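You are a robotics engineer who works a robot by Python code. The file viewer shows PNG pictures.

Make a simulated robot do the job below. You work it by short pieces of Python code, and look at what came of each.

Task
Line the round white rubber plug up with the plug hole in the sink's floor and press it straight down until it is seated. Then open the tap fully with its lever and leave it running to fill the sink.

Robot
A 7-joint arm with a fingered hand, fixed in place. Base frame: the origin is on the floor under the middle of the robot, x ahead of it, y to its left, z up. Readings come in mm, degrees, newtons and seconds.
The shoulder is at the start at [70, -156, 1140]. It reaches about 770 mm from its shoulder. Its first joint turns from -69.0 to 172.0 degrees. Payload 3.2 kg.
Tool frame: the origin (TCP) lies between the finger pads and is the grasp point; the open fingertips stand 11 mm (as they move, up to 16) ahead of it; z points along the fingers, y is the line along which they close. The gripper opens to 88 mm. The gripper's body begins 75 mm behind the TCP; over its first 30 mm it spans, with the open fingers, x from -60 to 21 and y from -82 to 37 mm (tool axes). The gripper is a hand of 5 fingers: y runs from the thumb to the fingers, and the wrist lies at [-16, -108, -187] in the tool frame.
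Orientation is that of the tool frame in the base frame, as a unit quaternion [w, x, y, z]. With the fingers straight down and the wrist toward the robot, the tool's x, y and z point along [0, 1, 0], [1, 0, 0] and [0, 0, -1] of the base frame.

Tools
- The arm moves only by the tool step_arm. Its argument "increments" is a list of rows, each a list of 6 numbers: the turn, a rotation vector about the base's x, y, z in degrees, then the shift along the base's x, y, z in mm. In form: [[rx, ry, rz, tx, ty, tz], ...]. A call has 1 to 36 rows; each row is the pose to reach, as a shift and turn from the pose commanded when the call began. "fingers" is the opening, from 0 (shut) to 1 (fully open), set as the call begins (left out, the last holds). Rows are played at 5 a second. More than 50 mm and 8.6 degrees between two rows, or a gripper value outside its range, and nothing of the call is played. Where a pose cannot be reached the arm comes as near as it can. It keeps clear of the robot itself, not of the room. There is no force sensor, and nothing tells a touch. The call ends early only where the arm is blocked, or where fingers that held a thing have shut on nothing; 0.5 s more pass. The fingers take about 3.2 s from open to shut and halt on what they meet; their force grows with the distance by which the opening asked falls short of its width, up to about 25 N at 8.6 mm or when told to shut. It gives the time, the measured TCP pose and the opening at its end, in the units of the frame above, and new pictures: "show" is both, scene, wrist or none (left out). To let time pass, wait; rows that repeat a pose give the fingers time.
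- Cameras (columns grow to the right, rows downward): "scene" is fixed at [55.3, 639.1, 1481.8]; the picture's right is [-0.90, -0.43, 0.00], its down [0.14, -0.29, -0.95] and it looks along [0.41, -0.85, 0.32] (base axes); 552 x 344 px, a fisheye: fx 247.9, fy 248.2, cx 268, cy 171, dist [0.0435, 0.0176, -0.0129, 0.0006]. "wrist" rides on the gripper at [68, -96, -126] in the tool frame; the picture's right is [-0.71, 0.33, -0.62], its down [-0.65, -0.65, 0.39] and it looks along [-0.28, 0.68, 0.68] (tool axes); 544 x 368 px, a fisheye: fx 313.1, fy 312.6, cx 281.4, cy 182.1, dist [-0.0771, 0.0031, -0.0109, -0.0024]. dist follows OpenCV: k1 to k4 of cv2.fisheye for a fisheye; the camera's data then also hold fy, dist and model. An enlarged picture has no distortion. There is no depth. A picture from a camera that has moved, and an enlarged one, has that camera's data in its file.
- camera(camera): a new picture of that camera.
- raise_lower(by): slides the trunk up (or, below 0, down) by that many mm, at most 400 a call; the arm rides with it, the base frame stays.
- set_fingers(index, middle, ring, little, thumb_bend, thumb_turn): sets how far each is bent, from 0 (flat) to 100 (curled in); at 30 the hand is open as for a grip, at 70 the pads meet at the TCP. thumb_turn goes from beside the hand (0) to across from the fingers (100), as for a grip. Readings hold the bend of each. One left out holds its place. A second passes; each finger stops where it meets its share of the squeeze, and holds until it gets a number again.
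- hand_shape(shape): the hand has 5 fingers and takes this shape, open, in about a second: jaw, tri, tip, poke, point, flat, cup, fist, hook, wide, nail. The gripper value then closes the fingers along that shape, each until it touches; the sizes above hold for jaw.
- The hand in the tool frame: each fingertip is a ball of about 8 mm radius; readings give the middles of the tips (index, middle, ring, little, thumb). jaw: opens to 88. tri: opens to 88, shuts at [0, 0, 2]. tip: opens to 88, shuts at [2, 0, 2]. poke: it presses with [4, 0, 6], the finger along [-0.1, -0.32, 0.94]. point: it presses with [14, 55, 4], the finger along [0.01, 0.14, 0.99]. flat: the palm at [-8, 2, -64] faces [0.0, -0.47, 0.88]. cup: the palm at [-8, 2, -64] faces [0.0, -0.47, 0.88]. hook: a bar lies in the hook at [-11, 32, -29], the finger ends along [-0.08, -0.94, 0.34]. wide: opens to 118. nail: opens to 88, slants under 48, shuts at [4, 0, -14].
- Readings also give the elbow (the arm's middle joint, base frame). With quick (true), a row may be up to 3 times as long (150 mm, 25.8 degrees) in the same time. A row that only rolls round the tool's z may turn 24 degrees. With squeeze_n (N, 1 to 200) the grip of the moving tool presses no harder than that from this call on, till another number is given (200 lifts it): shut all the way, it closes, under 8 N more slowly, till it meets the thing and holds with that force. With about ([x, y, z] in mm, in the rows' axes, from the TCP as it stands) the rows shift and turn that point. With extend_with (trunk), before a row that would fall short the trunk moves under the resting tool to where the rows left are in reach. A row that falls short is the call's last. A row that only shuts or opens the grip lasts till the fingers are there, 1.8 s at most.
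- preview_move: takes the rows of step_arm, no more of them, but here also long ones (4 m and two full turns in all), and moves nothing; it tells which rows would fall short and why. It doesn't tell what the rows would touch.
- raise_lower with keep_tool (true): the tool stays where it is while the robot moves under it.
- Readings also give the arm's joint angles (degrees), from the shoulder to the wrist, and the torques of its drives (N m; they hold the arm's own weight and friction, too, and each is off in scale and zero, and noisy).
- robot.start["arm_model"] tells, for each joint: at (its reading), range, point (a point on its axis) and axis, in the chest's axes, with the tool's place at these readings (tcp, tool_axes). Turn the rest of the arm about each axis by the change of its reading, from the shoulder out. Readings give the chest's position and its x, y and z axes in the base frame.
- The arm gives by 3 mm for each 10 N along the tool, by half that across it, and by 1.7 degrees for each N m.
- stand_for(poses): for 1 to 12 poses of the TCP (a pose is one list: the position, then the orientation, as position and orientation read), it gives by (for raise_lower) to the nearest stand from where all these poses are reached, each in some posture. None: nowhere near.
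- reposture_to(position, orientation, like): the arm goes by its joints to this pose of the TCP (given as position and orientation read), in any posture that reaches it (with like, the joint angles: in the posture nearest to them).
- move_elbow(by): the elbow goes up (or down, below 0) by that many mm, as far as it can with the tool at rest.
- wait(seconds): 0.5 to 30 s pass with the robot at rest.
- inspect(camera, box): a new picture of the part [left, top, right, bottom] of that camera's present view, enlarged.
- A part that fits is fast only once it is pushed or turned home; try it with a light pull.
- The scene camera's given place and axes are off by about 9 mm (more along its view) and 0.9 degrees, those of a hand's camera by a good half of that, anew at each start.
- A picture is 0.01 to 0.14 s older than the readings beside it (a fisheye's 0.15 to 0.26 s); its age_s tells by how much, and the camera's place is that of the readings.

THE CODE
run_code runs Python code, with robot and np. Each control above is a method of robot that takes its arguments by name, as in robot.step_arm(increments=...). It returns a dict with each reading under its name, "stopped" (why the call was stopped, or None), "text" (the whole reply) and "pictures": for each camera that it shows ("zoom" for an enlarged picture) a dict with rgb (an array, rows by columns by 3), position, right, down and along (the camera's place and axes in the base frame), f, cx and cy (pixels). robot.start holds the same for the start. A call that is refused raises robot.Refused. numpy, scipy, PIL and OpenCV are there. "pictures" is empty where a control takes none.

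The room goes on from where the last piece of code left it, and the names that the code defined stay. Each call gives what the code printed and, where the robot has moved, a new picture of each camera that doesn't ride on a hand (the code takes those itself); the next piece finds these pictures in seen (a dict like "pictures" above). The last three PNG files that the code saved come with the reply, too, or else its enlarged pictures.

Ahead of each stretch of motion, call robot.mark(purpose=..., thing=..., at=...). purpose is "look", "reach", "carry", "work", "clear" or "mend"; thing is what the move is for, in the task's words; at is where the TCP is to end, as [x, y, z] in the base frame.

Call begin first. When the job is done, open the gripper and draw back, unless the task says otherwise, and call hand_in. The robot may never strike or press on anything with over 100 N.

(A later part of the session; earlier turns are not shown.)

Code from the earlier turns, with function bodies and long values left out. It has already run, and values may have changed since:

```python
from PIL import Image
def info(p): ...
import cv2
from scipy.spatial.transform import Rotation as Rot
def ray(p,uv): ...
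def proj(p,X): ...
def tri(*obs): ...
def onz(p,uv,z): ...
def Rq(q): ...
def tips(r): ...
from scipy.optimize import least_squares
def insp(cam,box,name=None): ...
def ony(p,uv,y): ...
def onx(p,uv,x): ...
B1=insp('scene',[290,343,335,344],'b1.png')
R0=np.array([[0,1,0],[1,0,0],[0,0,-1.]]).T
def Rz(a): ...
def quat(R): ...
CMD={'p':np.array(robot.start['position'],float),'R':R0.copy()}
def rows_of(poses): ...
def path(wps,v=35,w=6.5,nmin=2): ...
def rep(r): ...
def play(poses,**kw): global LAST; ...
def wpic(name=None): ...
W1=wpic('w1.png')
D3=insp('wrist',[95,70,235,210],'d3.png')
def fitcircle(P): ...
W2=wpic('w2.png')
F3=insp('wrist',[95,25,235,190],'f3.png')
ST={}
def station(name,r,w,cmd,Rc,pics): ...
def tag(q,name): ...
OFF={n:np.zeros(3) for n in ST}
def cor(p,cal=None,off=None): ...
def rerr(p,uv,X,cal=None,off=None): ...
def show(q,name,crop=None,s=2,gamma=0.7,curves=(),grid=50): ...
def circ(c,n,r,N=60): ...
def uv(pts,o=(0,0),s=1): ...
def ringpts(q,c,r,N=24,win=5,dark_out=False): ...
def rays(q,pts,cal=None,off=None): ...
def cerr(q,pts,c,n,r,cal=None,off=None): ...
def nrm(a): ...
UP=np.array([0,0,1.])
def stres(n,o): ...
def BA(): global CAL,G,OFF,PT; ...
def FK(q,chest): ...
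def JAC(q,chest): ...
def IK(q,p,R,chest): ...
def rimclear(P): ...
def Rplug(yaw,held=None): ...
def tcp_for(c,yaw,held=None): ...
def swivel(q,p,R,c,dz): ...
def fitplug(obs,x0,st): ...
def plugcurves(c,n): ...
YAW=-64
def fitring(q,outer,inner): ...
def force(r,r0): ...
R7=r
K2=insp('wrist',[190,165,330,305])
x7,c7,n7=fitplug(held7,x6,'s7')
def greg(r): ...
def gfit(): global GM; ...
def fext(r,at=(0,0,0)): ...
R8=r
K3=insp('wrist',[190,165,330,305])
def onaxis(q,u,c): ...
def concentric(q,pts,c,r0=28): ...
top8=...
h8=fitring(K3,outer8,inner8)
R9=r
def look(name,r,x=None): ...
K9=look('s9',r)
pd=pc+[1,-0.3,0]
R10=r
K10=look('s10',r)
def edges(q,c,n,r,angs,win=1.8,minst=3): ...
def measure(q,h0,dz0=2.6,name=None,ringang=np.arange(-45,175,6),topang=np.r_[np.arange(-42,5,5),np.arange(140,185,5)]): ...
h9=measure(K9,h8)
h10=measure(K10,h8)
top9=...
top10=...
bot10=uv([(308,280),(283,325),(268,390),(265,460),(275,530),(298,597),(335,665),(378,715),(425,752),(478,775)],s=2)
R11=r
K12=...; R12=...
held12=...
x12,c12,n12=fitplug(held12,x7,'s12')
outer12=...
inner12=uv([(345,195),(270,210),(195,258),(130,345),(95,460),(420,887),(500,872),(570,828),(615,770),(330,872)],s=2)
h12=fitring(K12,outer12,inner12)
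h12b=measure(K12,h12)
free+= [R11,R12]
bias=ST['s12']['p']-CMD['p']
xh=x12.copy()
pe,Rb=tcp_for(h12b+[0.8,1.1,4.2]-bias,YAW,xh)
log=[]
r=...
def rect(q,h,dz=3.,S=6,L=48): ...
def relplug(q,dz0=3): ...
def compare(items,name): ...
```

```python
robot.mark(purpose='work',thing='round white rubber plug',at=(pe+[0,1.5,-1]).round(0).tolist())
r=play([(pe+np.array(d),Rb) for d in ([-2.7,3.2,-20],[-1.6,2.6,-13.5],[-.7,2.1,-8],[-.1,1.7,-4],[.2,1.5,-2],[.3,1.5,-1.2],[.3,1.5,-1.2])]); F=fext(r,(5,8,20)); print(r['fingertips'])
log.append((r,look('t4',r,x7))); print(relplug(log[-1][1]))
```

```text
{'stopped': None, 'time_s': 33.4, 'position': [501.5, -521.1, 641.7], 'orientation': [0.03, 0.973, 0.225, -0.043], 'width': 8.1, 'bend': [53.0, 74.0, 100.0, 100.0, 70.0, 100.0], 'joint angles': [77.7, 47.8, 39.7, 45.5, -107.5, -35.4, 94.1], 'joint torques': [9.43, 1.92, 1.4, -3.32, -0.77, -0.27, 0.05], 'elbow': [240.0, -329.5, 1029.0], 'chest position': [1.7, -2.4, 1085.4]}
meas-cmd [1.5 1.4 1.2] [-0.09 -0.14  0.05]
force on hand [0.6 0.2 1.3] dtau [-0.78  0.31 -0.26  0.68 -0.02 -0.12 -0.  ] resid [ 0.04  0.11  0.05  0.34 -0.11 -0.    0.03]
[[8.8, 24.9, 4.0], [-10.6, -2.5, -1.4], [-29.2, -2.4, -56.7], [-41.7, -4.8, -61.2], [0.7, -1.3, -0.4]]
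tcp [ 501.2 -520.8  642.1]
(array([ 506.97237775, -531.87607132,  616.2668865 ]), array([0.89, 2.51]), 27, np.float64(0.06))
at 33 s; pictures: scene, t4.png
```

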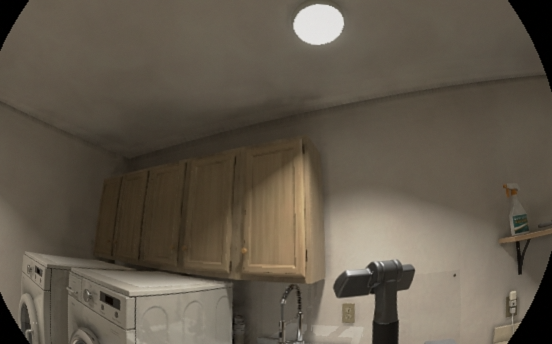

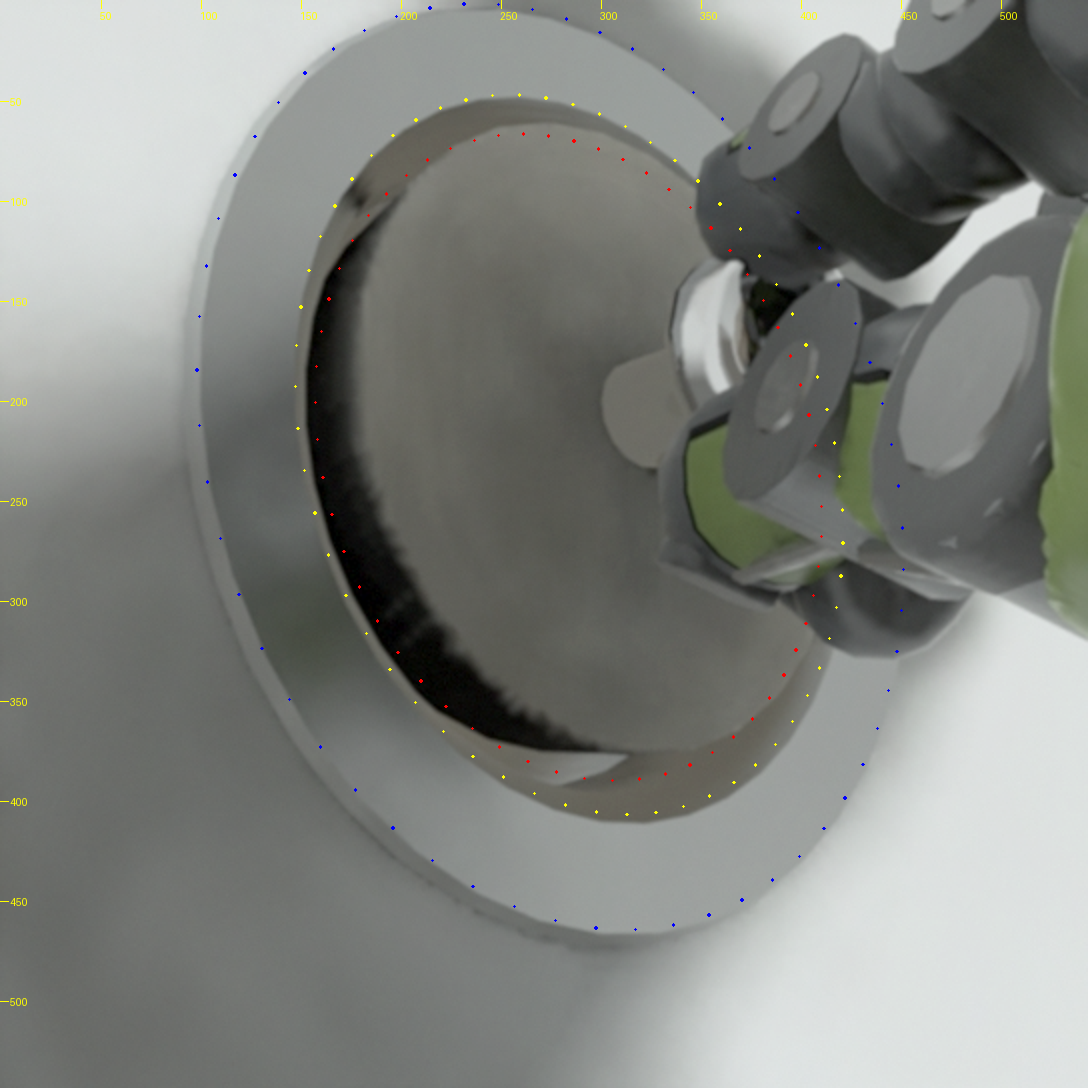

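```python
r=play([(pe+np.array(d),Rb) for d in ([.5,1.6,0],[.5,1.6,1.],[.5,1.6,1.],[.5,1.6,1.])]); F=fext(r,(5,8,20)); print(r['fingertips'])
log.append((r,look('t5',r,x7))); print(relplug(log[-1][1]))
compare([('t3',log[3][1]),('t4',log[4][1]),('t5',log[5][1])],'cmp.png')
```

```text
{'stopped': None, 'time_s': 34.7, 'position': [501.8, -521.7, 643.6], 'orientation': [0.029, 0.973, 0.225, -0.044], 'width': 8.1, 'bend': [53.0, 74.0, 100.0, 100.0, 73.0, 100.0], 'joint angles': [77.7, 47.9, 39.9, 45.3, -106.9, -35.6, 93.2], 'joint torques': [10.0, 1.79, 1.65, -3.96, -0.86, -0.13, 0.05], 'elbow': [242.7, -328.0, 1027.7], 'chest position': [1.8, -2.4, 1085.5]}
meas-cmd [1.6 0.7 0.9] [-0.01  0.    0.04]
force on hand [-0.5  0.8  0.9] dtau [-0.2   0.17 -0.01  0.04 -0.11  0.01 -0.  ] resid [-0.03  0.02  0.1   0.16 -0.08 -0.01 -0.01]
[[10.4, 24.7, 3.2], [-10.1, -1.2, -0.2], [-29.2, -2.4, -56.7], [-41.7, -4.8, -61.2], [1.3, -2.2, 0.6]]
tcp [ 501.6 -521.4  643.9]
(array([ 507.30490543, -532.24220836,  617.06635854]), array([1.03, 2.84]), 27, np.float64(0.09))
t3 [ 507.4 -532.2  615.7] [0.65 2.42] 29 0.07
t4 [ 507.  -531.9  616.3] [0.89 2.51] 27 0.06
t5 [ 507.3 -532.2  617.1] [1.03 2.84] 27 0.09
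at 35 s; pictures: scene, t5.png, cmp.png
```

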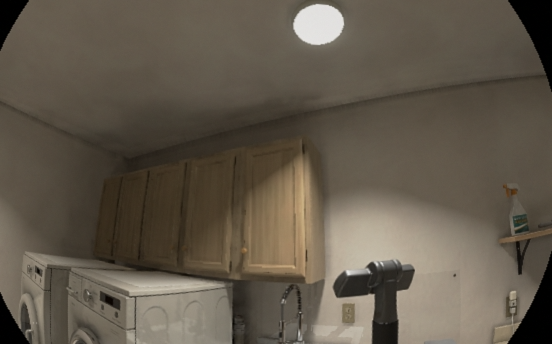

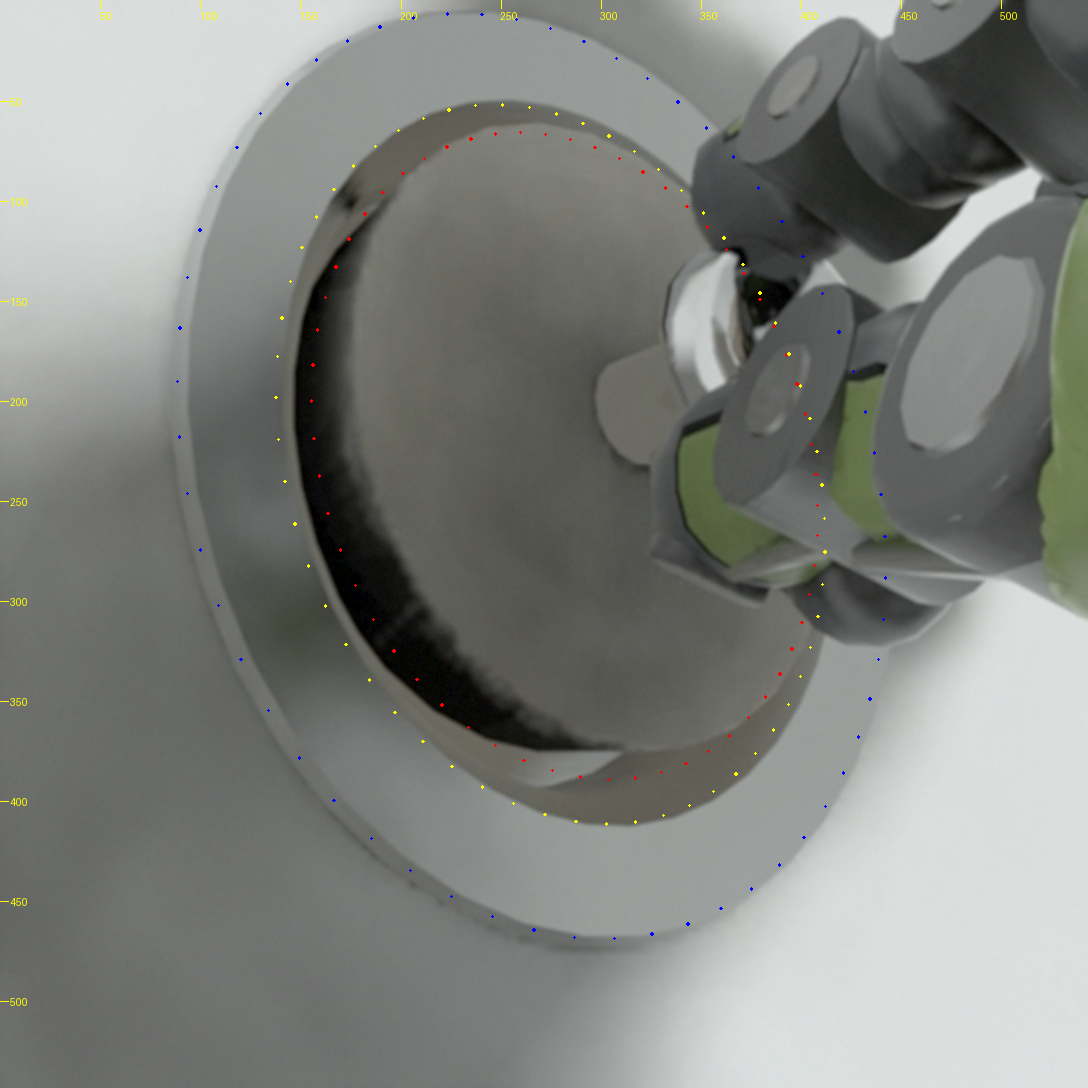

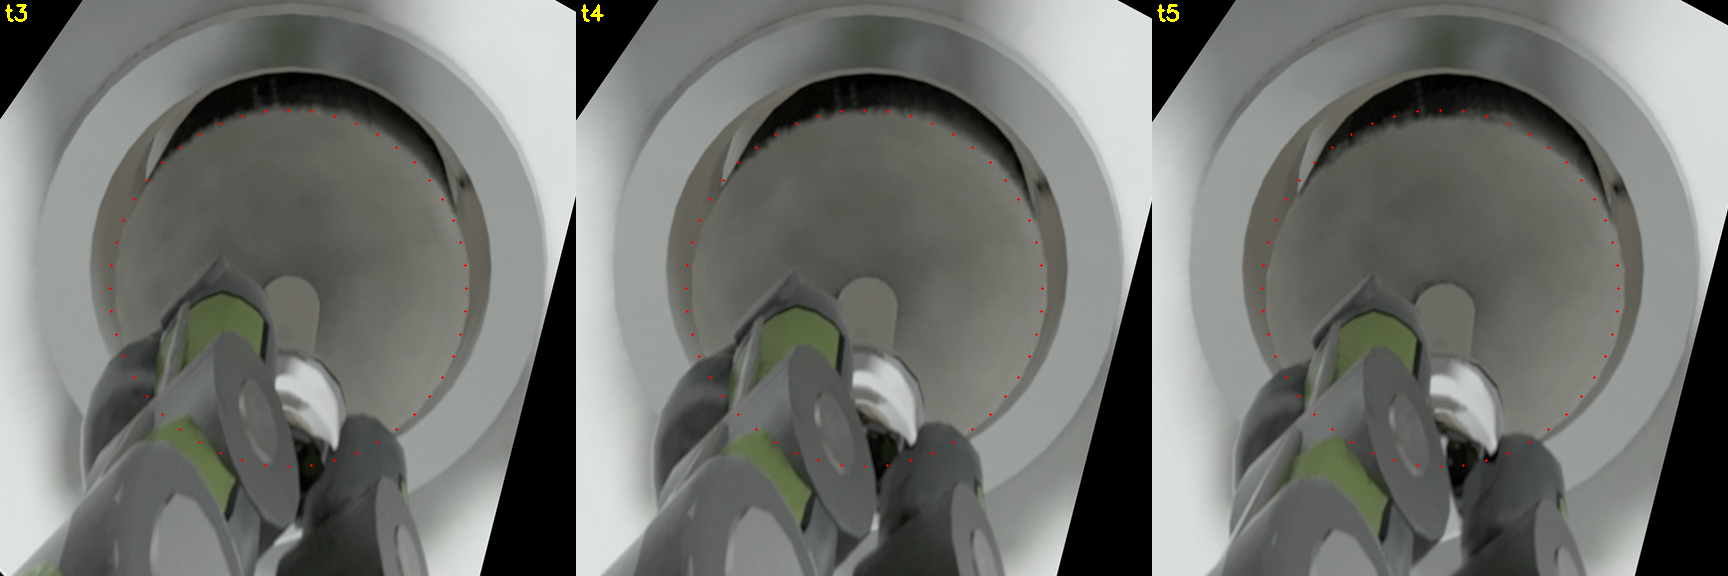

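```python
robot.mark(purpose='work',thing='round white rubber plug',at=(pe+[0,1,-2]).round(0).tolist())
r=play([(pe+np.array(d),Rb) for d in ([-.3,1.2,-1.5],[-1.2,1.6,-7],[-2.3,2.3,-14],[-3.3,3,-20],[-3.6,3.3,-22],[-3.6,3.3,-22])]); F=fext(r,(5,8,20))
log.append((r,look('t6',r,x7)))
r=play([(pe+np.array(d),Rb) for d in ([-2.6,2.6,-16],[-1.4,1.9,-9],[-.5,1.4,-4.5],[-.3,1.3,-3.5])]); F=fext(r,(5,8,20)); print(r['fingertips'])
log.append((r,look('t7',r,x7)))
robot.mark(purpose='clear',thing='round white rubber plug',at=(pe+[0,0,50]).round(0).tolist())
r=robot.set_fingers(index=42,middle=80,thumb_bend=52); rep(r); print(r['fingertips']); fext(r,(5,8,20))
log.append((r,look('t8',r,x7)))
compare([('t6',log[6][1]),('t7',log[7][1]),('t8',log[8][1])],'cmp.png')
```

```text
{'stopped': None, 'time_s': 36.1, 'position': [500.8, -520.3, 638.3], 'orientation': [0.041, 0.973, 0.223, -0.034], 'width': 8.1, 'bend': [53.0, 74.0, 100.0, 100.0, 70.0, 100.0], 'joint angles': [74.4, 45.5, 39.7, 41.2, -106.4, -33.5, 95.0], 'joint torques': [-2.28, 1.36, -1.21, 1.22, 1.2, 0.2, -0.12], 'elbow': [244.4, -321.0, 1016.0], 'chest position': [-4.5, 5.4, 1086.5]}
meas-cmd [ 4.7  0.4 18.6] [-1.1  -1.43 -0.09]
force on hand [-2.8  5.8 31.5] dtau [-12.57  -0.72  -2.55   5.42   1.92   0.36  -0.18] resid [ 0.    0.29  0.01 -1.07  0.62  0.07  0.06]
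tcp [ 500.8 -519.9  638.5]
{'stopped': None, 'time_s': 37.3, 'position': [502.5, -521.4, 640.8], 'orientation': [0.032, 0.973, 0.225, -0.041], 'width': 7.7, 'bend': [53.0, 74.0, 100.0, 100.0, 70.0, 100.0], 'joint angles': [77.4, 47.2, 38.8, 44.8, -106.6, -34.7, 94.2], 'joint torques': [8.1, 3.16, 0.22, -3.7, -0.84, -0.85, 0.03], 'elbow': [244.1, -326.0, 1027.1], 'chest position': [-0.0, -0.7, 1085.3]}
meas-cmd [3.1 1.3 2.6] [-0.26 -0.41  0.07]
force on hand [2.2 2.  2.5] dtau [-2.14  1.51 -1.35  0.37 -0.11 -0.7  -0.02] resid [-0.02 -0.15 -0.04  0.25 -0.14 -0.04  0.08]
[[9.8, 25.3, 3.4], [-11.3, -2.5, -2.0], [-29.2, -2.4, -56.7], [-41.7, -4.8, -61.2], [0.2, -0.8, -0.6]]
tcp [ 502.  -520.9  641.2]
{'stopped': None, 'time_s': 38.5, 'position': [500.9, -522.8, 638.4], 'orientation': [0.029, 0.973, 0.225, -0.043], 'width': 46.1, 'bend': [44.0, 77.0, 100.0, 100.0, 55.0, 100.0], 'joint angles': [77.0, 47.1, 39.0, 44.4, -105.9, -34.7, 93.5], 'joint torques': [10.19, 1.13, 1.6, -3.79, -0.62, -0.18, 0.03], 'elbow': [241.8, -327.1, 1021.5], 'chest position': [1.6, -1.1, 1086.3]}
[[8.6, 34.6, 1.3], [-10.9, -5.3, -6.9], [-29.2, -2.4, -56.7], [-41.7, -4.8, -61.2], [-7.1, -25.1, 1.3]]
force on hand [ 0.9 -1.5 -1. ] dtau [-0.03 -0.58  0.06  0.28  0.11 -0.04 -0.02] resid [-0.04 -0.22 -0.11 -0.15 -0.   -0.03  0.  ]
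tcp [ 500.4 -522.2  638.2]
t6 [ 507.  -532.2  615.6] [0.56 2.37] 29 0.1
t7 [ 507.7 -532.9  616.1] [0.83 2.66] 29 0.08
t8 [ 507.1 -532.2  615.8] [0.9  2.95] 19 0.15
at 39 s; pictures: scene, t7.png, t8.png, cmp.png
```

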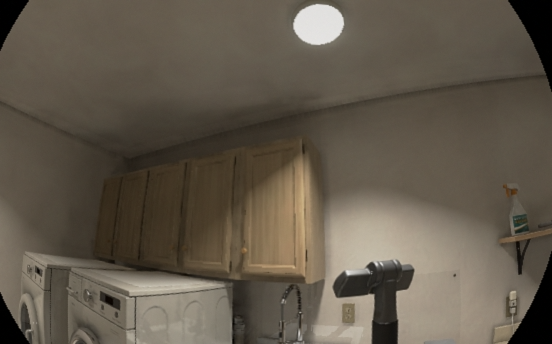

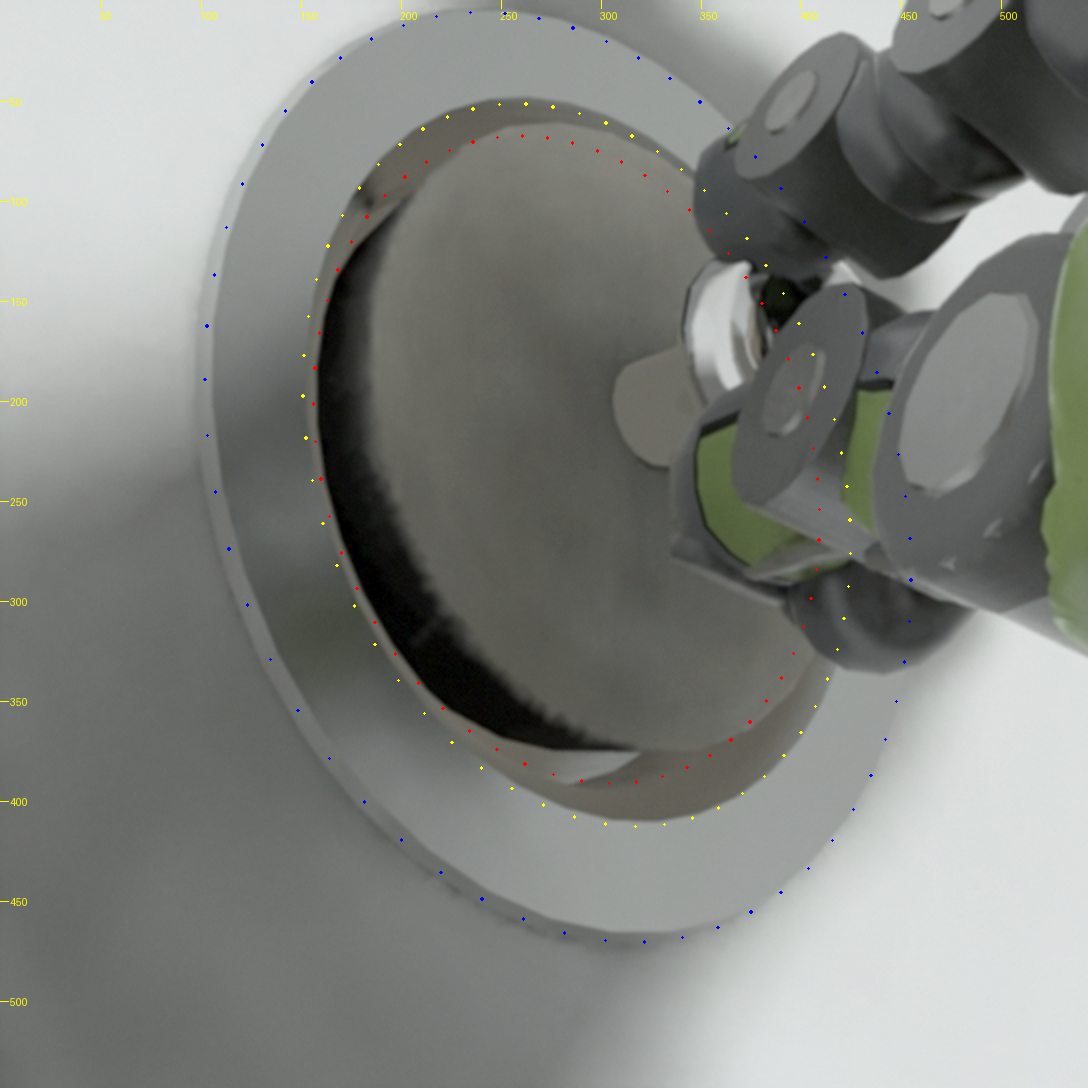

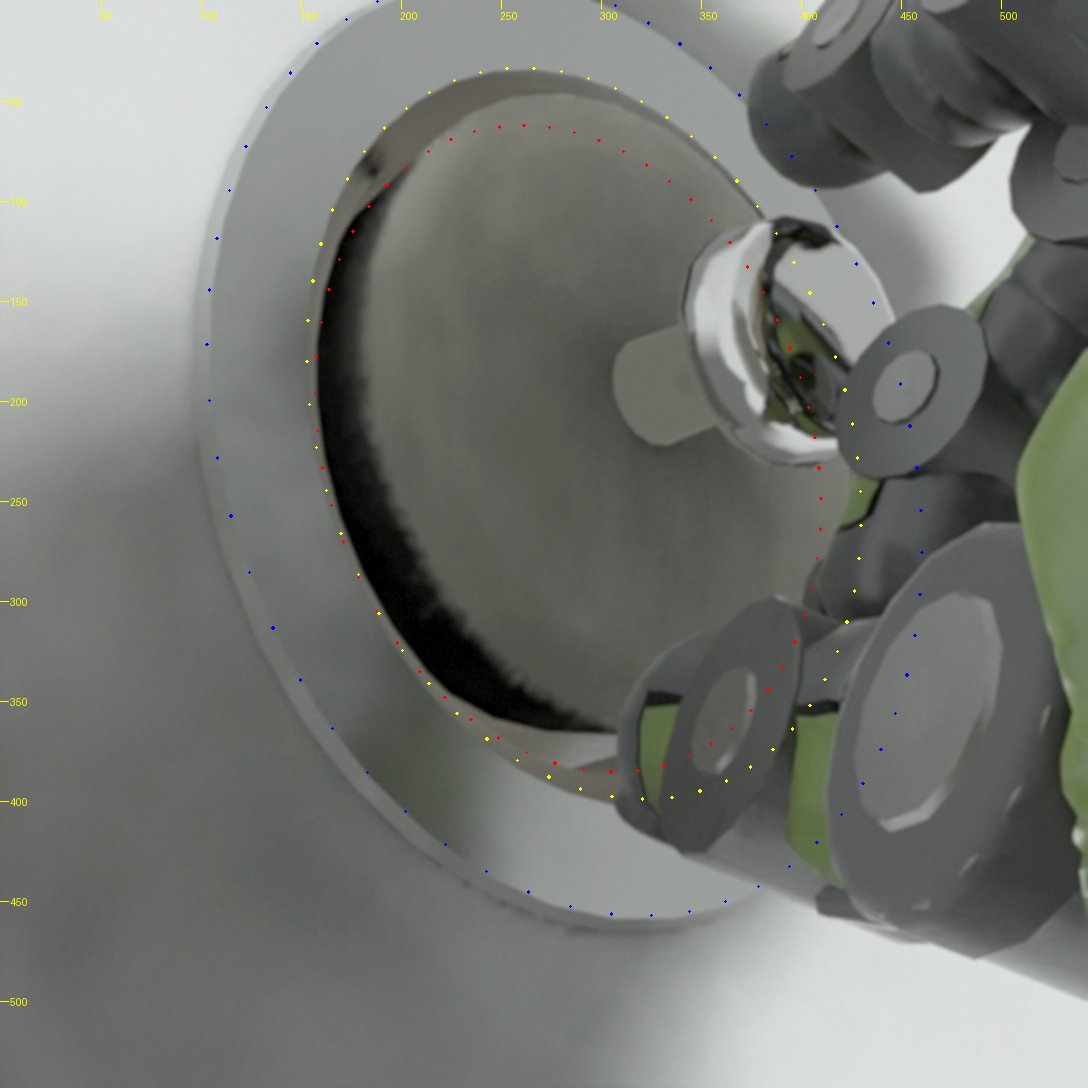

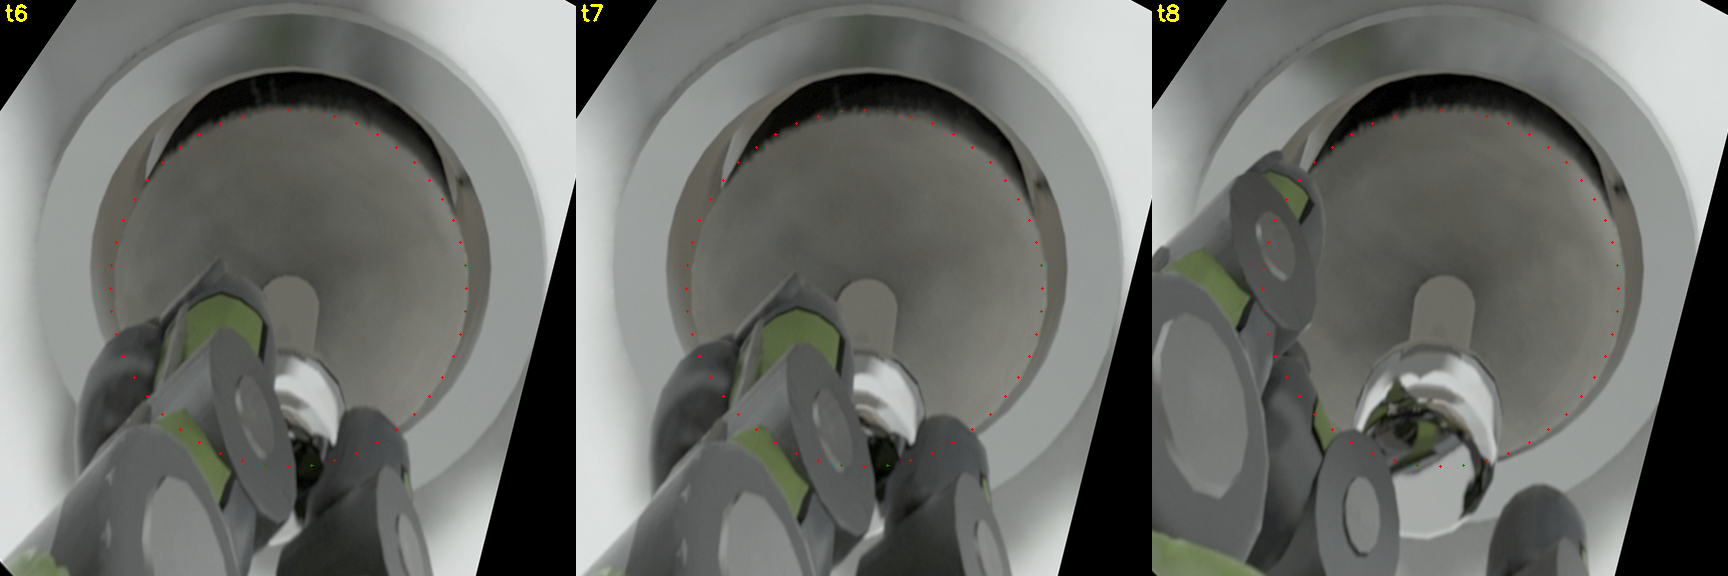

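```python
robot.mark(purpose='clear',thing='round white rubber plug',at=[440,-525,830])
Ru=Rz(-55)@R0
r=play(path([(pe+[-4,2,30],Rb),([475,-521,745],Rb),([440,-525,830],Ru)],v=22)+[(np.array([440,-525,830.5]),Ru)]); R13=r
W13=wpic('w13.png')
station('s13',R13,dict(W13),CMD['p']+[.6,1,0],Ru,[W13]); OFF['s13']=np.zeros(3)
def zoomat(w,X,half,name=None,st=None):
    u,v=proj(cor(w),X); b=[max(0,u-half),max(0,v-half),min(544,u+half),min(368,v+half)]; q=insp('wrist',b)
    if st: tag(q,st)
    if name: show(q,name)
    return q
L1=zoomat(W13,[508,-630,960],55,'l1.png','s13')
L2=zoomat(W13,h8+[0,0,5],42,'l2.png','s13')
```

```text
{'stopped': None, 'time_s': 41.5, 'position': [439.1, -524.7, 830.2], 'orientation': [0.0, 0.954, 0.301, 0.0], 'width': 50.3, 'bend': [44.0, 77.0, 100.0, 100.0, 55.0, 100.0], 'joint angles': [130.0, 99.5, 43.4, 94.4, -129.2, -63.1, 62.5], 'joint torques': [5.05, -6.36, 6.2, 0.26, -0.78, 0.56, 0.08], 'elbow': [65.7, -406.2, 1055.3], 'chest position': [1.1, -1.7, 1086.5]}
meas-cmd [-0.9  0.3 -0.3] [0.   0.   0.02]
at 42 s; pictures: scene, w13.png, l1.png, l2.png
```

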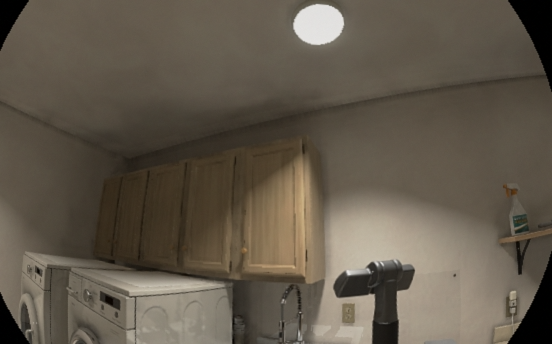

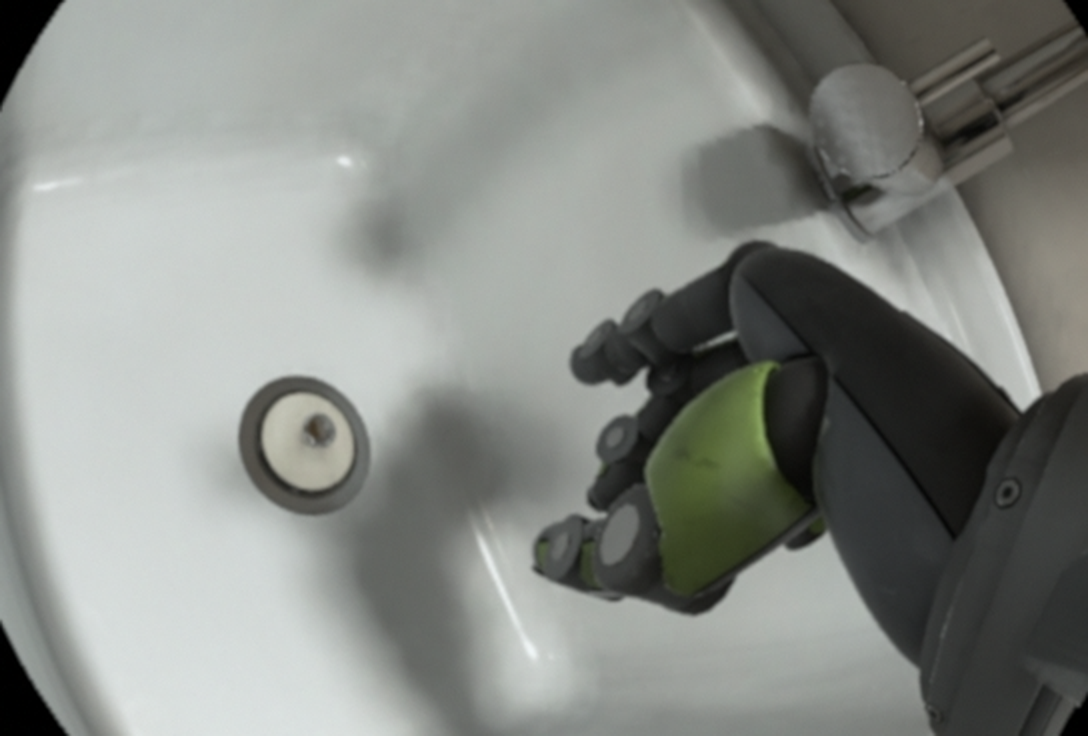

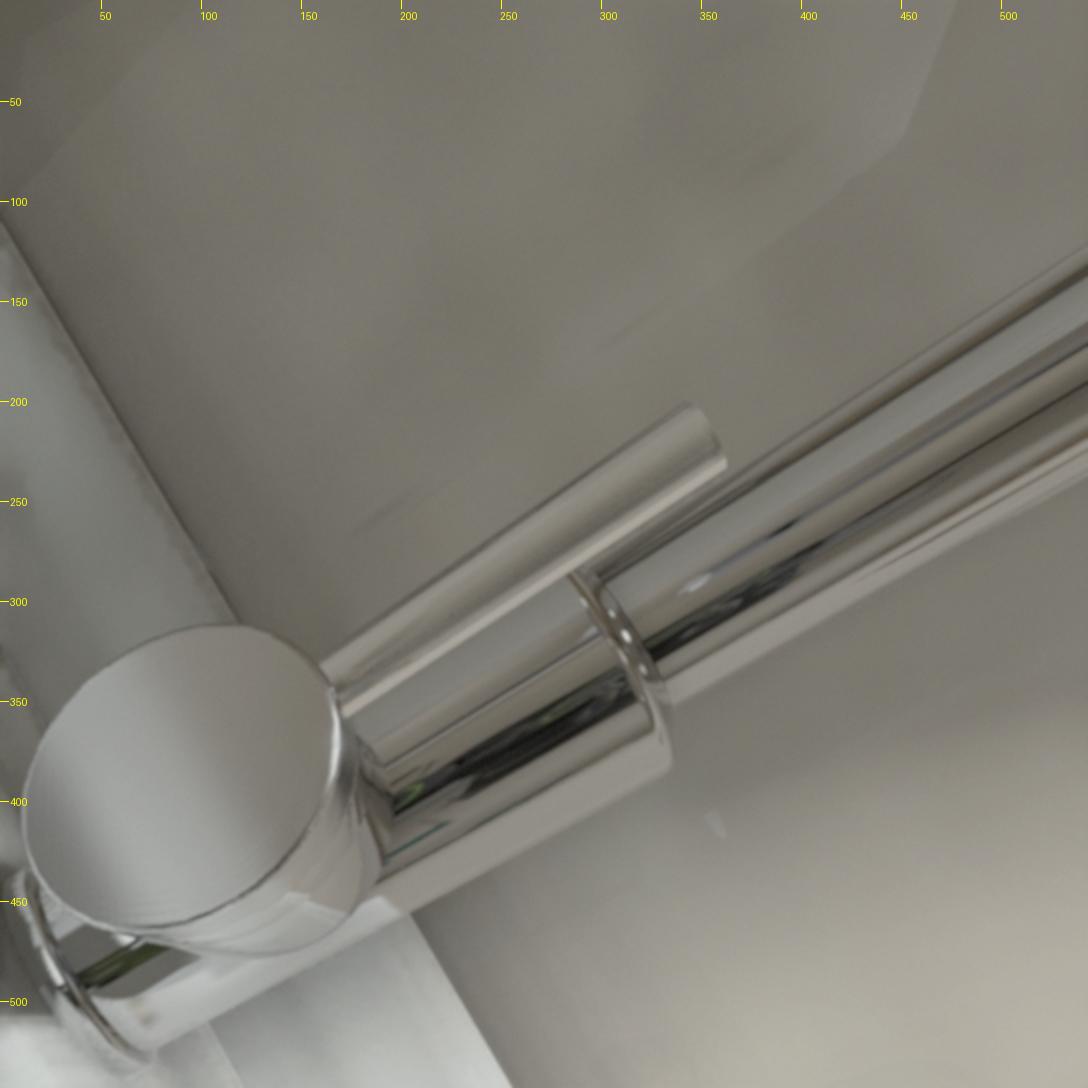

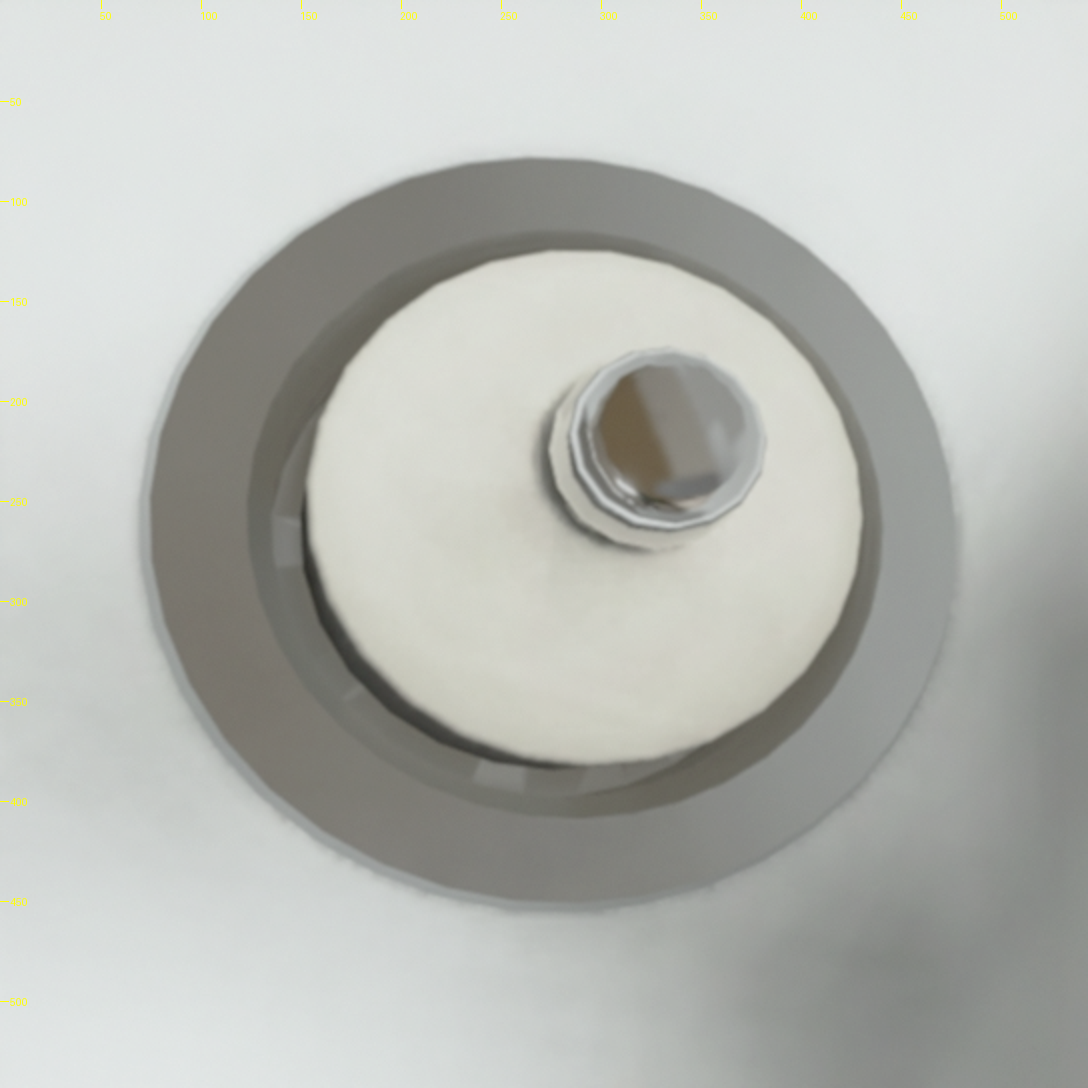

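```python
outer13=uv([(535,157),(410,178),(295,233),(207,325),(160,435),(151,550),(185,680),(265,790),(380,868),(510,902),(640,898),(760,855),(860,778),(928,665),(955,545),(935,415),(870,305),(770,218),(655,170)],s=2)
inner13=uv([(545,230),(440,248),(345,305),(278,395),(247,505),(262,620),(325,720),(430,792),(570,817),(700,790),(800,718),(865,615),(880,510),(850,395),(770,297),(660,243)],s=2)
top13=uv([(545,251),(610,251),(675,266),(740,300),(795,345),(835,400),(857,460),(862,520),(851,580),(828,635),(790,685),(740,728),(680,755),(615,764),(550,762),(485,743),(425,710),(372,665),(335,610),(313,550),(306,490),(318,425),(345,365),(385,320),(432,284),(485,262)],s=2)
h13=fitring(L2,outer13,inner13)
q8=log[8][1]; ht8=measure(q8,h8); pts8=edges(q8,ht8+[0.9,0,2.8],UP,29.7,np.arange(-70,20,4),1.3,1.5)
s=least_squares(lambda x:np.r_[cerr(L2,top13,h13+x[:3],nrm(x[3:5]),x[5]),cerr(q8,pts8,ht8+x[:3],nrm(x[3:5]),x[5]),rerr(L2,(674/2,432/2),h13+x[:3]+24.9*nrm(x[3:5]))*2],[0,0,2,0,0,29.6],x_scale='jac',loss='soft_l1',f_scale=.3); print('plug rel',s.x.round(3),np.sqrt(np.mean(s.fun**2)))
print('lever top',tri((cor(B1),(96,239)),(cor(D3),(305,165)),(cor(F3),(396.5,151)),(cor(L1),(709/2,434/2))))
print('drum face',tri((cor(B1),(91,396)),(cor(D3),(158,360)),(cor(F3),(211,410)),(cor(L1),(180/2,776/2))))
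print('pin root',tri((cor(B1),(98,337)),(cor(D3),(228,298)),(cor(F3),(292,338)),(cor(L1),(336/2,688/2))))
print('column shoulder',tri((cor(B1),(143,212)),(cor(W1),(505/2,168/2)),(cor(W2),(590/2,105/2)),(cor(L1),(612/2,655/2))))
l=cor(L1); print('pin dia',np.linalg.norm(ony(l,(689/2,401/2),-628)-ony(l,(729/2,467/2),-628)),np.linalg.norm(ony(l,(322/2,661/2),-628)-ony(l,(346/2,716/2),-628)))
print('drum',[ony(l,(a/2,b/2),-623).tolist() for a,b in [(205,625),(22,820),(150,930),(338,735)]])
f=cor(F3); print('seams',[onz(f,u,960).tolist() for u in [(275,380),(335,335),(378,280)]])
M1=insp('scene',[270,335,320,344]); show(M1,'m1.png'); M2=insp('scene',[200,340,420,344],'m2.png')
```

```text
ring [ 508.2 -531.6  614.7] 0.33
plug rel [ 0.815 -1.529  1.68  -0.002  0.008 29.995] 0.18989553040377435
lever top (array([ 507.9, -628.7, 1001.7]), [1.1, 0.3, 0.3, 0.6])
drum face (array([ 509. , -621.8,  936.6]), [0.6, 0.3, 0.6, 0.6])
pin root (array([ 508.1, -629.5,  958.6]), [0.7, 0.2, 0.3, 0.3])
column shoulder (array([ 506.1, -704.9,  991.1]), [1.3, 1.3, 0.7, 0.8])
pin dia 10.307764064044106 9.53362470417202
drum [[527.2, -623.0, 949.1], [518.7, -623.0, 913.9], [489.3, -623.0, 922.9], [500.1, -623.0, 956.0]]
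seams [[501.8, -622.0, 960.0], [506.6, -635.9, 960.0], [514.7, -650.4, 960.0]]
at 42 s; pictures: m1.png, m2.png
```

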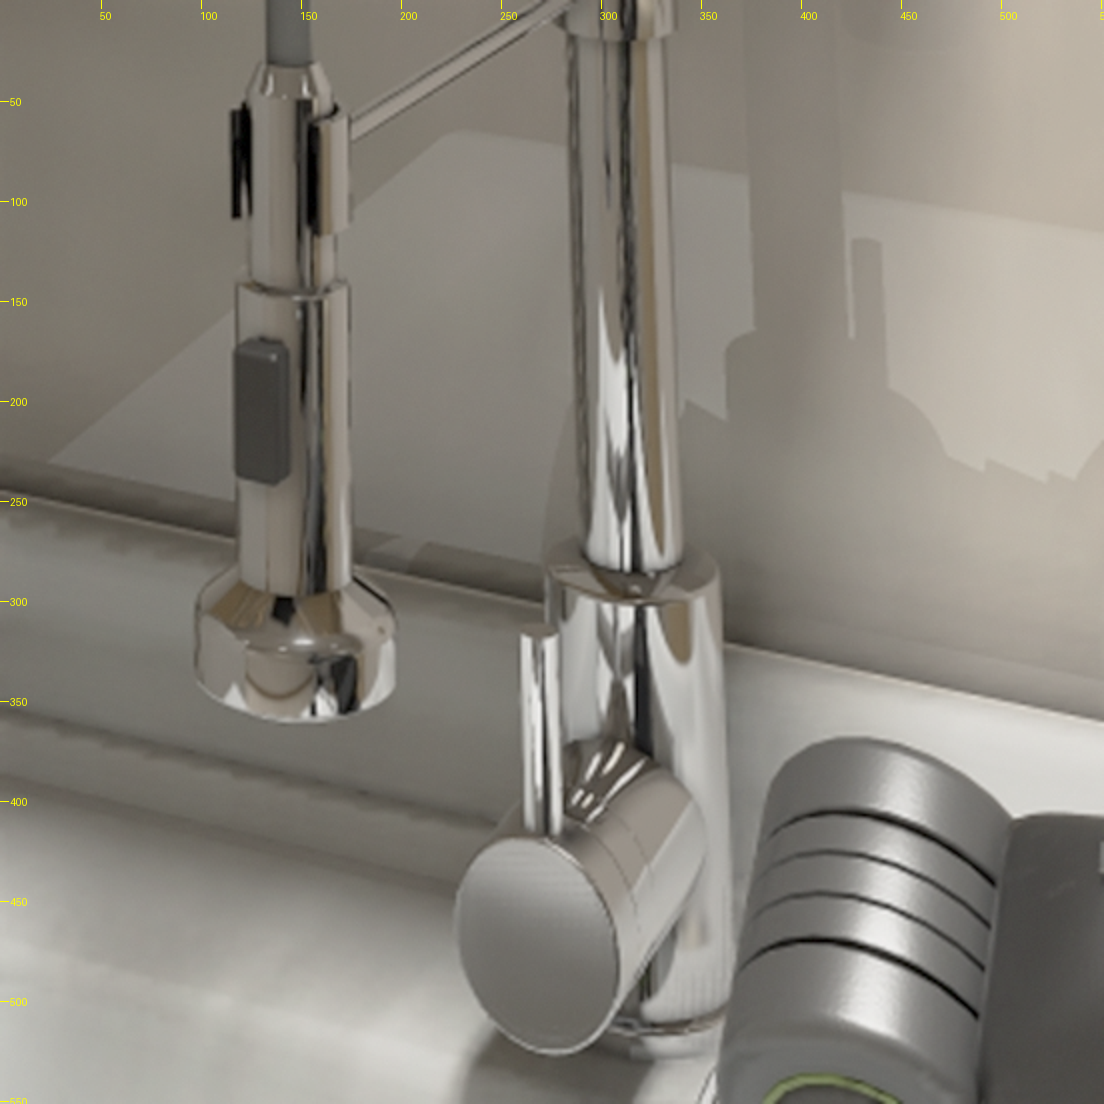

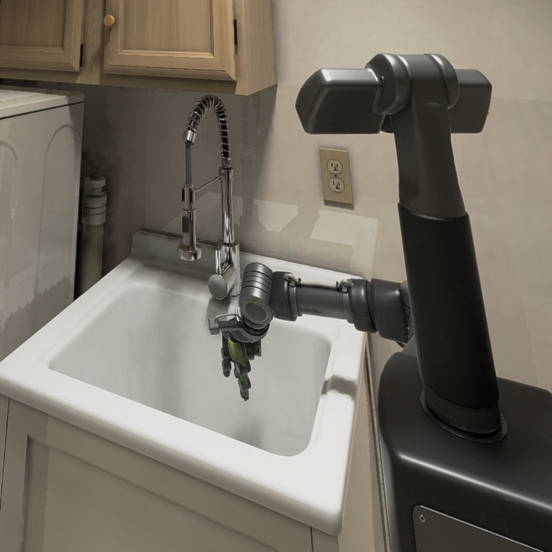

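```python
def caps(a,b,r,n=6): return [(*p,r) for p in np.linspace(a,b,n)]
def handmodel(op=35,ft=None):
    y=8+op/2; S=[]
    S+=caps((-40,-108,-187),(8,-108,-187),36,3)+caps((-16,-108,-187),(-16,-58,-120),36,5)
    for x in (-46,-28,-10,8): S+=caps((-16+(x+16)*.7,-45,-108),(x,28,-66),16)
    for x in (10,-9.5): S+=caps((x,33,-62),(x,22+y*.47,-27),11,4)+caps((x,22+y*.47,-27),(x,y+6,-10),11,3)+caps((x,y+6,-10),(x,y,2.5),8.5,3)
    S+=caps((-28,33,-62),(-28,22,-22),11,4)+caps((-28,22,-22),(-28,-5,-45),10,4)+caps((-47,28,-66),(-45,20,-33),11,4)+caps((-45,20,-33),(-42,-7,-50),10,4)
    S+=caps((5,-28,-82),(0,-22-y*.35,-42),18,4)+caps((0,-22-y*.35,-42),(0,-y-5,-14),12,4)+caps((0,-y-5,-14),(0,-y,2),8.5,3)
    S+=caps((70,-100,-130),(76,-112,-142),19,2)+caps((15,-65,-128),(70,-105,-135),10,5)
    return np.array(S)
def dseg(P,a,b):
    a=np.array(a,float);b=np.array(b,float); t=np.clip((P-a)@(b-a)/((b-a)@(b-a)),0,1); return np.linalg.norm(P-a-np.outer(t,b-a),axis=1)
def dcyl(P,a,b,r):
    a=np.array(a,float);b=np.array(b,float); L=np.linalg.norm(b-a); u=(b-a)/L; t=(P-a)@u; dr=np.linalg.norm(P-a-np.outer(t,u),axis=1)-r; da=np.abs(t-L/2)-L/2
    return np.hypot(np.maximum(dr,0),np.maximum(da,0))+np.minimum(np.maximum(dr,da),0)
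def dsink(P):
    dh=np.maximum(0,np.min([P[:,0]-280,725-P[:,0],P[:,1]+618,-303-P[:,1]],0)); return np.hypot(dh,np.maximum(0,P[:,2]-897))
OBS={'body':lambda P:dcyl(P,(506,-703,890),(506,-703,993),25),'pipe':lambda P:dcyl(P,(506,-703,990),(506,-703,1260),16),
     'drum':lambda P:dcyl(P,(507,-703,936),(508.5,-622,936),23.5),'brace':lambda P:dseg(P,(506,-703,1140),(519,-499,1143))-5,
     'head':lambda P:np.minimum(dcyl(P,(519,-499,1022),(519,-499,1055),28),dcyl(P,(519,-499,1050),(519,-499,1270),18)),
     'water':lambda P:dcyl(P,(519,-499,620),(519,-499,1022),12),'sink':dsink}
def clear(p,R,op=35,S=None):
    S=handmodel(op) if S is None else S; P=S[:,:3]@R.T+p; return {k:int(round((f(P)-S[:,3]).min())) for k,f in OBS.items()}
def Rside(pitch,yaw,roll=0):
    c,s=np.cos(np.radians(pitch)),np.sin(np.radians(pitch)); R=np.array([[s,0,c],[0,-1,0],[c,0,-s]]).T
    return Rot.from_euler('x',roll,degrees=True).as_matrix()@Rz(yaw)@R
PIN=np.array([508,-629,986.]); AX=np.array([508.3,-629,936.])
for pitch in (20,30,40):
  for yaw in (0,-12):
    R=Rside(pitch,yaw); print(pitch,yaw,'open',clear(PIN,R,35))
    print('    -x90',clear(AX+[-50,0,0],R,10),'\n    +x45',clear(AX+[35,0,35],R,10),'\n    tilt30',clear(PIN+[0,22,-20],R,10))
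```

```text
20 0 open {'body': 8, 'pipe': 16, 'drum': 8, 'brace': 93, 'head': 68, 'water': 78, 'sink': 47}
    -x90 {'body': 41, 'pipe': 62, 'drum': 13, 'brace': 160, 'head': 115, 'water': 110, 'sink': -3} 
    +x45 {'body': 8, 'pipe': 16, 'drum': -23, 'brace': 70, 'head': 39, 'water': 70, 'sink': 32} 
    tilt30 {'body': 35, 'pipe': 44, 'drum': -8, 'brace': 103, 'head': 62, 'water': 66, 'sink': 27}
20 -12 open {'body': 10, 'pipe': 19, 'drum': 9, 'brace': 73, 'head': 50, 'water': 71, 'sink': 47}
    -x90 {'body': 41, 'pipe': 66, 'drum': 14, 'brace': 142, 'head': 89, 'water': 104, 'sink': -3} 
    +x45 {'body': 16, 'pipe': 25, 'drum': -20, 'brace': 54, 'head': 15, 'water': 45, 'sink': 32} 
    tilt30 {'body': 41, 'pipe': 51, 'drum': -7, 'brace': 86, 'head': 44, 'water': 56, 'sink': 27}
30 0 open {'body': 8, 'pipe': 15, 'drum': 9, 'brace': 68, 'head': 57, 'water': 78, 'sink': 56}
    -x90 {'body': 39, 'pipe': 60, 'drum': 11, 'brace': 134, 'head': 95, 'water': 110, 'sink': 6} 
    +x45 {'body': 8, 'pipe': 16, 'drum': -14, 'brace': 45, 'head': 24, 'water': 65, 'sink': 41} 
    tilt30 {'body': 34, 'pipe': 43, 'drum': -7, 'brace': 78, 'head': 52, 'water': 64, 'sink': 36}
30 -12 open {'body': 10, 'pipe': 18, 'drum': 9, 'brace': 48, 'head': 31, 'water': 71, 'sink': 56}
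    -x90 {'body': 40, 'pipe': 64, 'drum': 14, 'brace': 115, 'head': 70, 'water': 93, 'sink': 6} 
    +x45 {'body': 16, 'pipe': 24, 'drum': -13, 'brace': 26, 'head': -2, 'water': 41, 'sink': 41} 
    tilt30 {'body': 40, 'pipe': 49, 'drum': -6, 'brace': 60, 'head': 29, 'water': 55, 'sink': 36}
40 0 open {'body': 8, 'pipe': 15, 'drum': 9, 'brace': 42, 'head': 35, 'water': 78, 'sink': 65}
    -x90 {'body': 38, 'pipe': 57, 'drum': 10, 'brace': 108, 'head': 74, 'water': 100, 'sink': 15} 
    +x45 {'body': 8, 'pipe': 14, 'drum': -7, 'brace': 17, 'head': 3, 'water': 59, 'sink': 50} 
    tilt30 {'body': 33, 'pipe': 42, 'drum': -7, 'brace': 52, 'head': 29, 'water': 62, 'sink': 45}
40 -12 open {'body': 9, 'pipe': 17, 'drum': 10, 'brace': 22, 'head': 10, 'water': 68, 'sink': 65}
    -x90 {'body': 40, 'pipe': 62, 'drum': 13, 'brace': 87, 'head': 51, 'water': 79, 'sink': 15} 
    +x45 {'body': 16, 'pipe': 23, 'drum': -7, 'brace': 1, 'head': -23, 'water': 36, 'sink': 50} 
    tilt30 {'body': 38, 'pipe': 47, 'drum': -5, 'brace': 32, 'head': 7, 'water': 54, 'sink': 45}
at 42 s; pictures: none, as the robot has not moved
```

```python
RL=Rside(35,0)
ps=path([([432,-540,925],Rot.from_rotvec(.4*Rot.from_matrix(RL@CMD['R'].T).as_rotvec()).as_matrix()@CMD['R']),([452,-605,1005],Rot.from_rotvec(.92*Rot.from_matrix(RL@CMD['R'].T).as_rotvec()).as_matrix()@CMD['R']),(PIN+[-25,1,15],RL),(PIN+[-2,0,1],RL)],v=24,w=5.5)
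q=R13['joint angles']; c=np.array(R13['chest position'])
for p,R in ps:
    q,e=IK(q,p,R,c); P=FK(q,c)[2]; print(p.round(0),clear(p,R,40),q.round(0),P[3].round(0),rimclear(P))
print(robot.preview_move(increments=rows_of(ps))['text'])
```

```text
[ 439. -525.  840.] {'body': 117, 'pipe': 150, 'drum': 66, 'brace': 153, 'head': 84, 'water': 48, 'sink': 28} [ 131.  102.   45.   96. -130.  -64.   62.] [  60. -402. 1051.] 132
[ 437. -526.  852.] {'body': 119, 'pipe': 146, 'drum': 66, 'brace': 152, 'head': 84, 'water': 53, 'sink': 30} [ 131.  105.   47.   97. -131.  -65.   63.] [  52. -401. 1044.] 137
[ 435. -527.  866.] {'body': 118, 'pipe': 141, 'drum': 65, 'brace': 151, 'head': 83, 'water': 56, 'sink': 34} [ 132.  108.   50.   99. -131.  -66.   63.] [  44. -399. 1037.] 137
[ 434. -529.  881.] {'body': 117, 'pipe': 137, 'drum': 63, 'brace': 152, 'head': 78, 'water': 60, 'sink': 38} [ 133.  110.   52.  101. -132.  -67.   64.] [  37. -396. 1031.] 131
[ 433. -533.  897.] {'body': 116, 'pipe': 131, 'drum': 59, 'brace': 145, 'head': 76, 'water': 64, 'sink': 40} [ 134.  112.   54.  102. -132.  -67.   66.] [  31. -394. 1025.] 125
[ 432. -537.  913.] {'body': 113, 'pipe': 127, 'drum': 56, 'brace': 135, 'head': 76, 'water': 68, 'sink': 41} [ 135.  114.   57.  103. -133.  -67.   67.] [  26. -391. 1019.] 119
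[ 432. -541.  928.] {'body': 109, 'pipe': 122, 'drum': 52, 'brace': 127, 'head': 79, 'water': 73, 'sink': 46} [ 137.  116.   58.  104. -133.  -67.   70.] [  22. -389. 1013.] 113
[ 433. -547.  944.] {'body': 103, 'pipe': 114, 'drum': 51, 'brace': 120, 'head': 81, 'water': 76, 'sink': 51} [ 138.  118.   60.  104. -133.  -67.   72.] [  20. -387. 1009.] 109
[ 434. -556.  961.] {'body': 95, 'pipe': 104, 'drum': 50, 'brace': 114, 'head': 77, 'water': 75, 'sink': 59} [ 140.  118.   61.  104. -134.  -66.   75.] [  19. -386. 1005.] 105
[ 437. -566.  977.] {'body': 85, 'pipe': 94, 'drum': 50, 'brace': 110, 'head': 72, 'water': 74, 'sink': 69} [ 141.  119.   61.  103. -134.  -64.   78.] [  21. -385. 1003.] 103
[ 441. -578.  990.] {'body': 75, 'pipe': 83, 'drum': 53, 'brace': 107, 'head': 67, 'water': 75, 'sink': 79} [ 143.  119.   61.  102. -134.  -63.   82.] [  23. -385. 1001.] 101
[ 445. -589. 1000.] {'body': 66, 'pipe': 72, 'drum': 55, 'brace': 106, 'head': 66, 'water': 77, 'sink': 83} [ 144.  118.   61.  100. -135.  -60.   85.] [  27. -386. 1001.] 101
[ 450. -601. 1005.] {'body': 57, 'pipe': 61, 'drum': 54, 'brace': 104, 'head': 67, 'water': 81, 'sink': 84} [ 146.  118.   60.   97. -136.  -58.   88.] [  30. -387. 1002.] 102
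[ 458. -612. 1005.] {'body': 44, 'pipe': 48, 'drum': 48, 'brace': 99, 'head': 69, 'water': 84, 'sink': 82} [ 147.  116.   57.   94. -137.  -55.   91.] [  36. -389. 1005.] 105
[ 473. -625. 1003.] {'body': 27, 'pipe': 30, 'drum': 37, 'brace': 86, 'head': 70, 'water': 85, 'sink': 77} [ 148.  113.   53.   89. -137.  -50.   95.] [  47. -393. 1014.] 114
[ 487. -628. 1000.] {'body': 17, 'pipe': 19, 'drum': 28, 'brace': 73, 'head': 66, 'water': 82, 'sink': 74} [ 149.  109.   49.   86. -136.  -48.   98.] [  56. -397. 1024.] 124
[ 498. -629.  993.] {'body': 10, 'pipe': 15, 'drum': 18, 'brace': 63, 'head': 56, 'water': 78, 'sink': 68} [ 150.  107.   45.   83. -136.  -45.  101.] [  62. -399. 1032.] 132
[ 506. -629.  987.] {'body': 6, 'pipe': 13, 'drum': 10, 'brace': 57, 'head': 48, 'water': 76, 'sink': 61} [ 150.  104.   42.   81. -136.  -43.  103.] [  68. -401. 1039.] 139
every row is in reach
fingertips at the last pose, as now bent (base frame): [[513.0, -665.0, 993.0], [495.0, -624.0, 982.0], [444.0, -627.0, 995.0], [433.0, -624.0, 988.0], [503.0, -602.0, 981.0]]
at 42 s; pictures: scene
```

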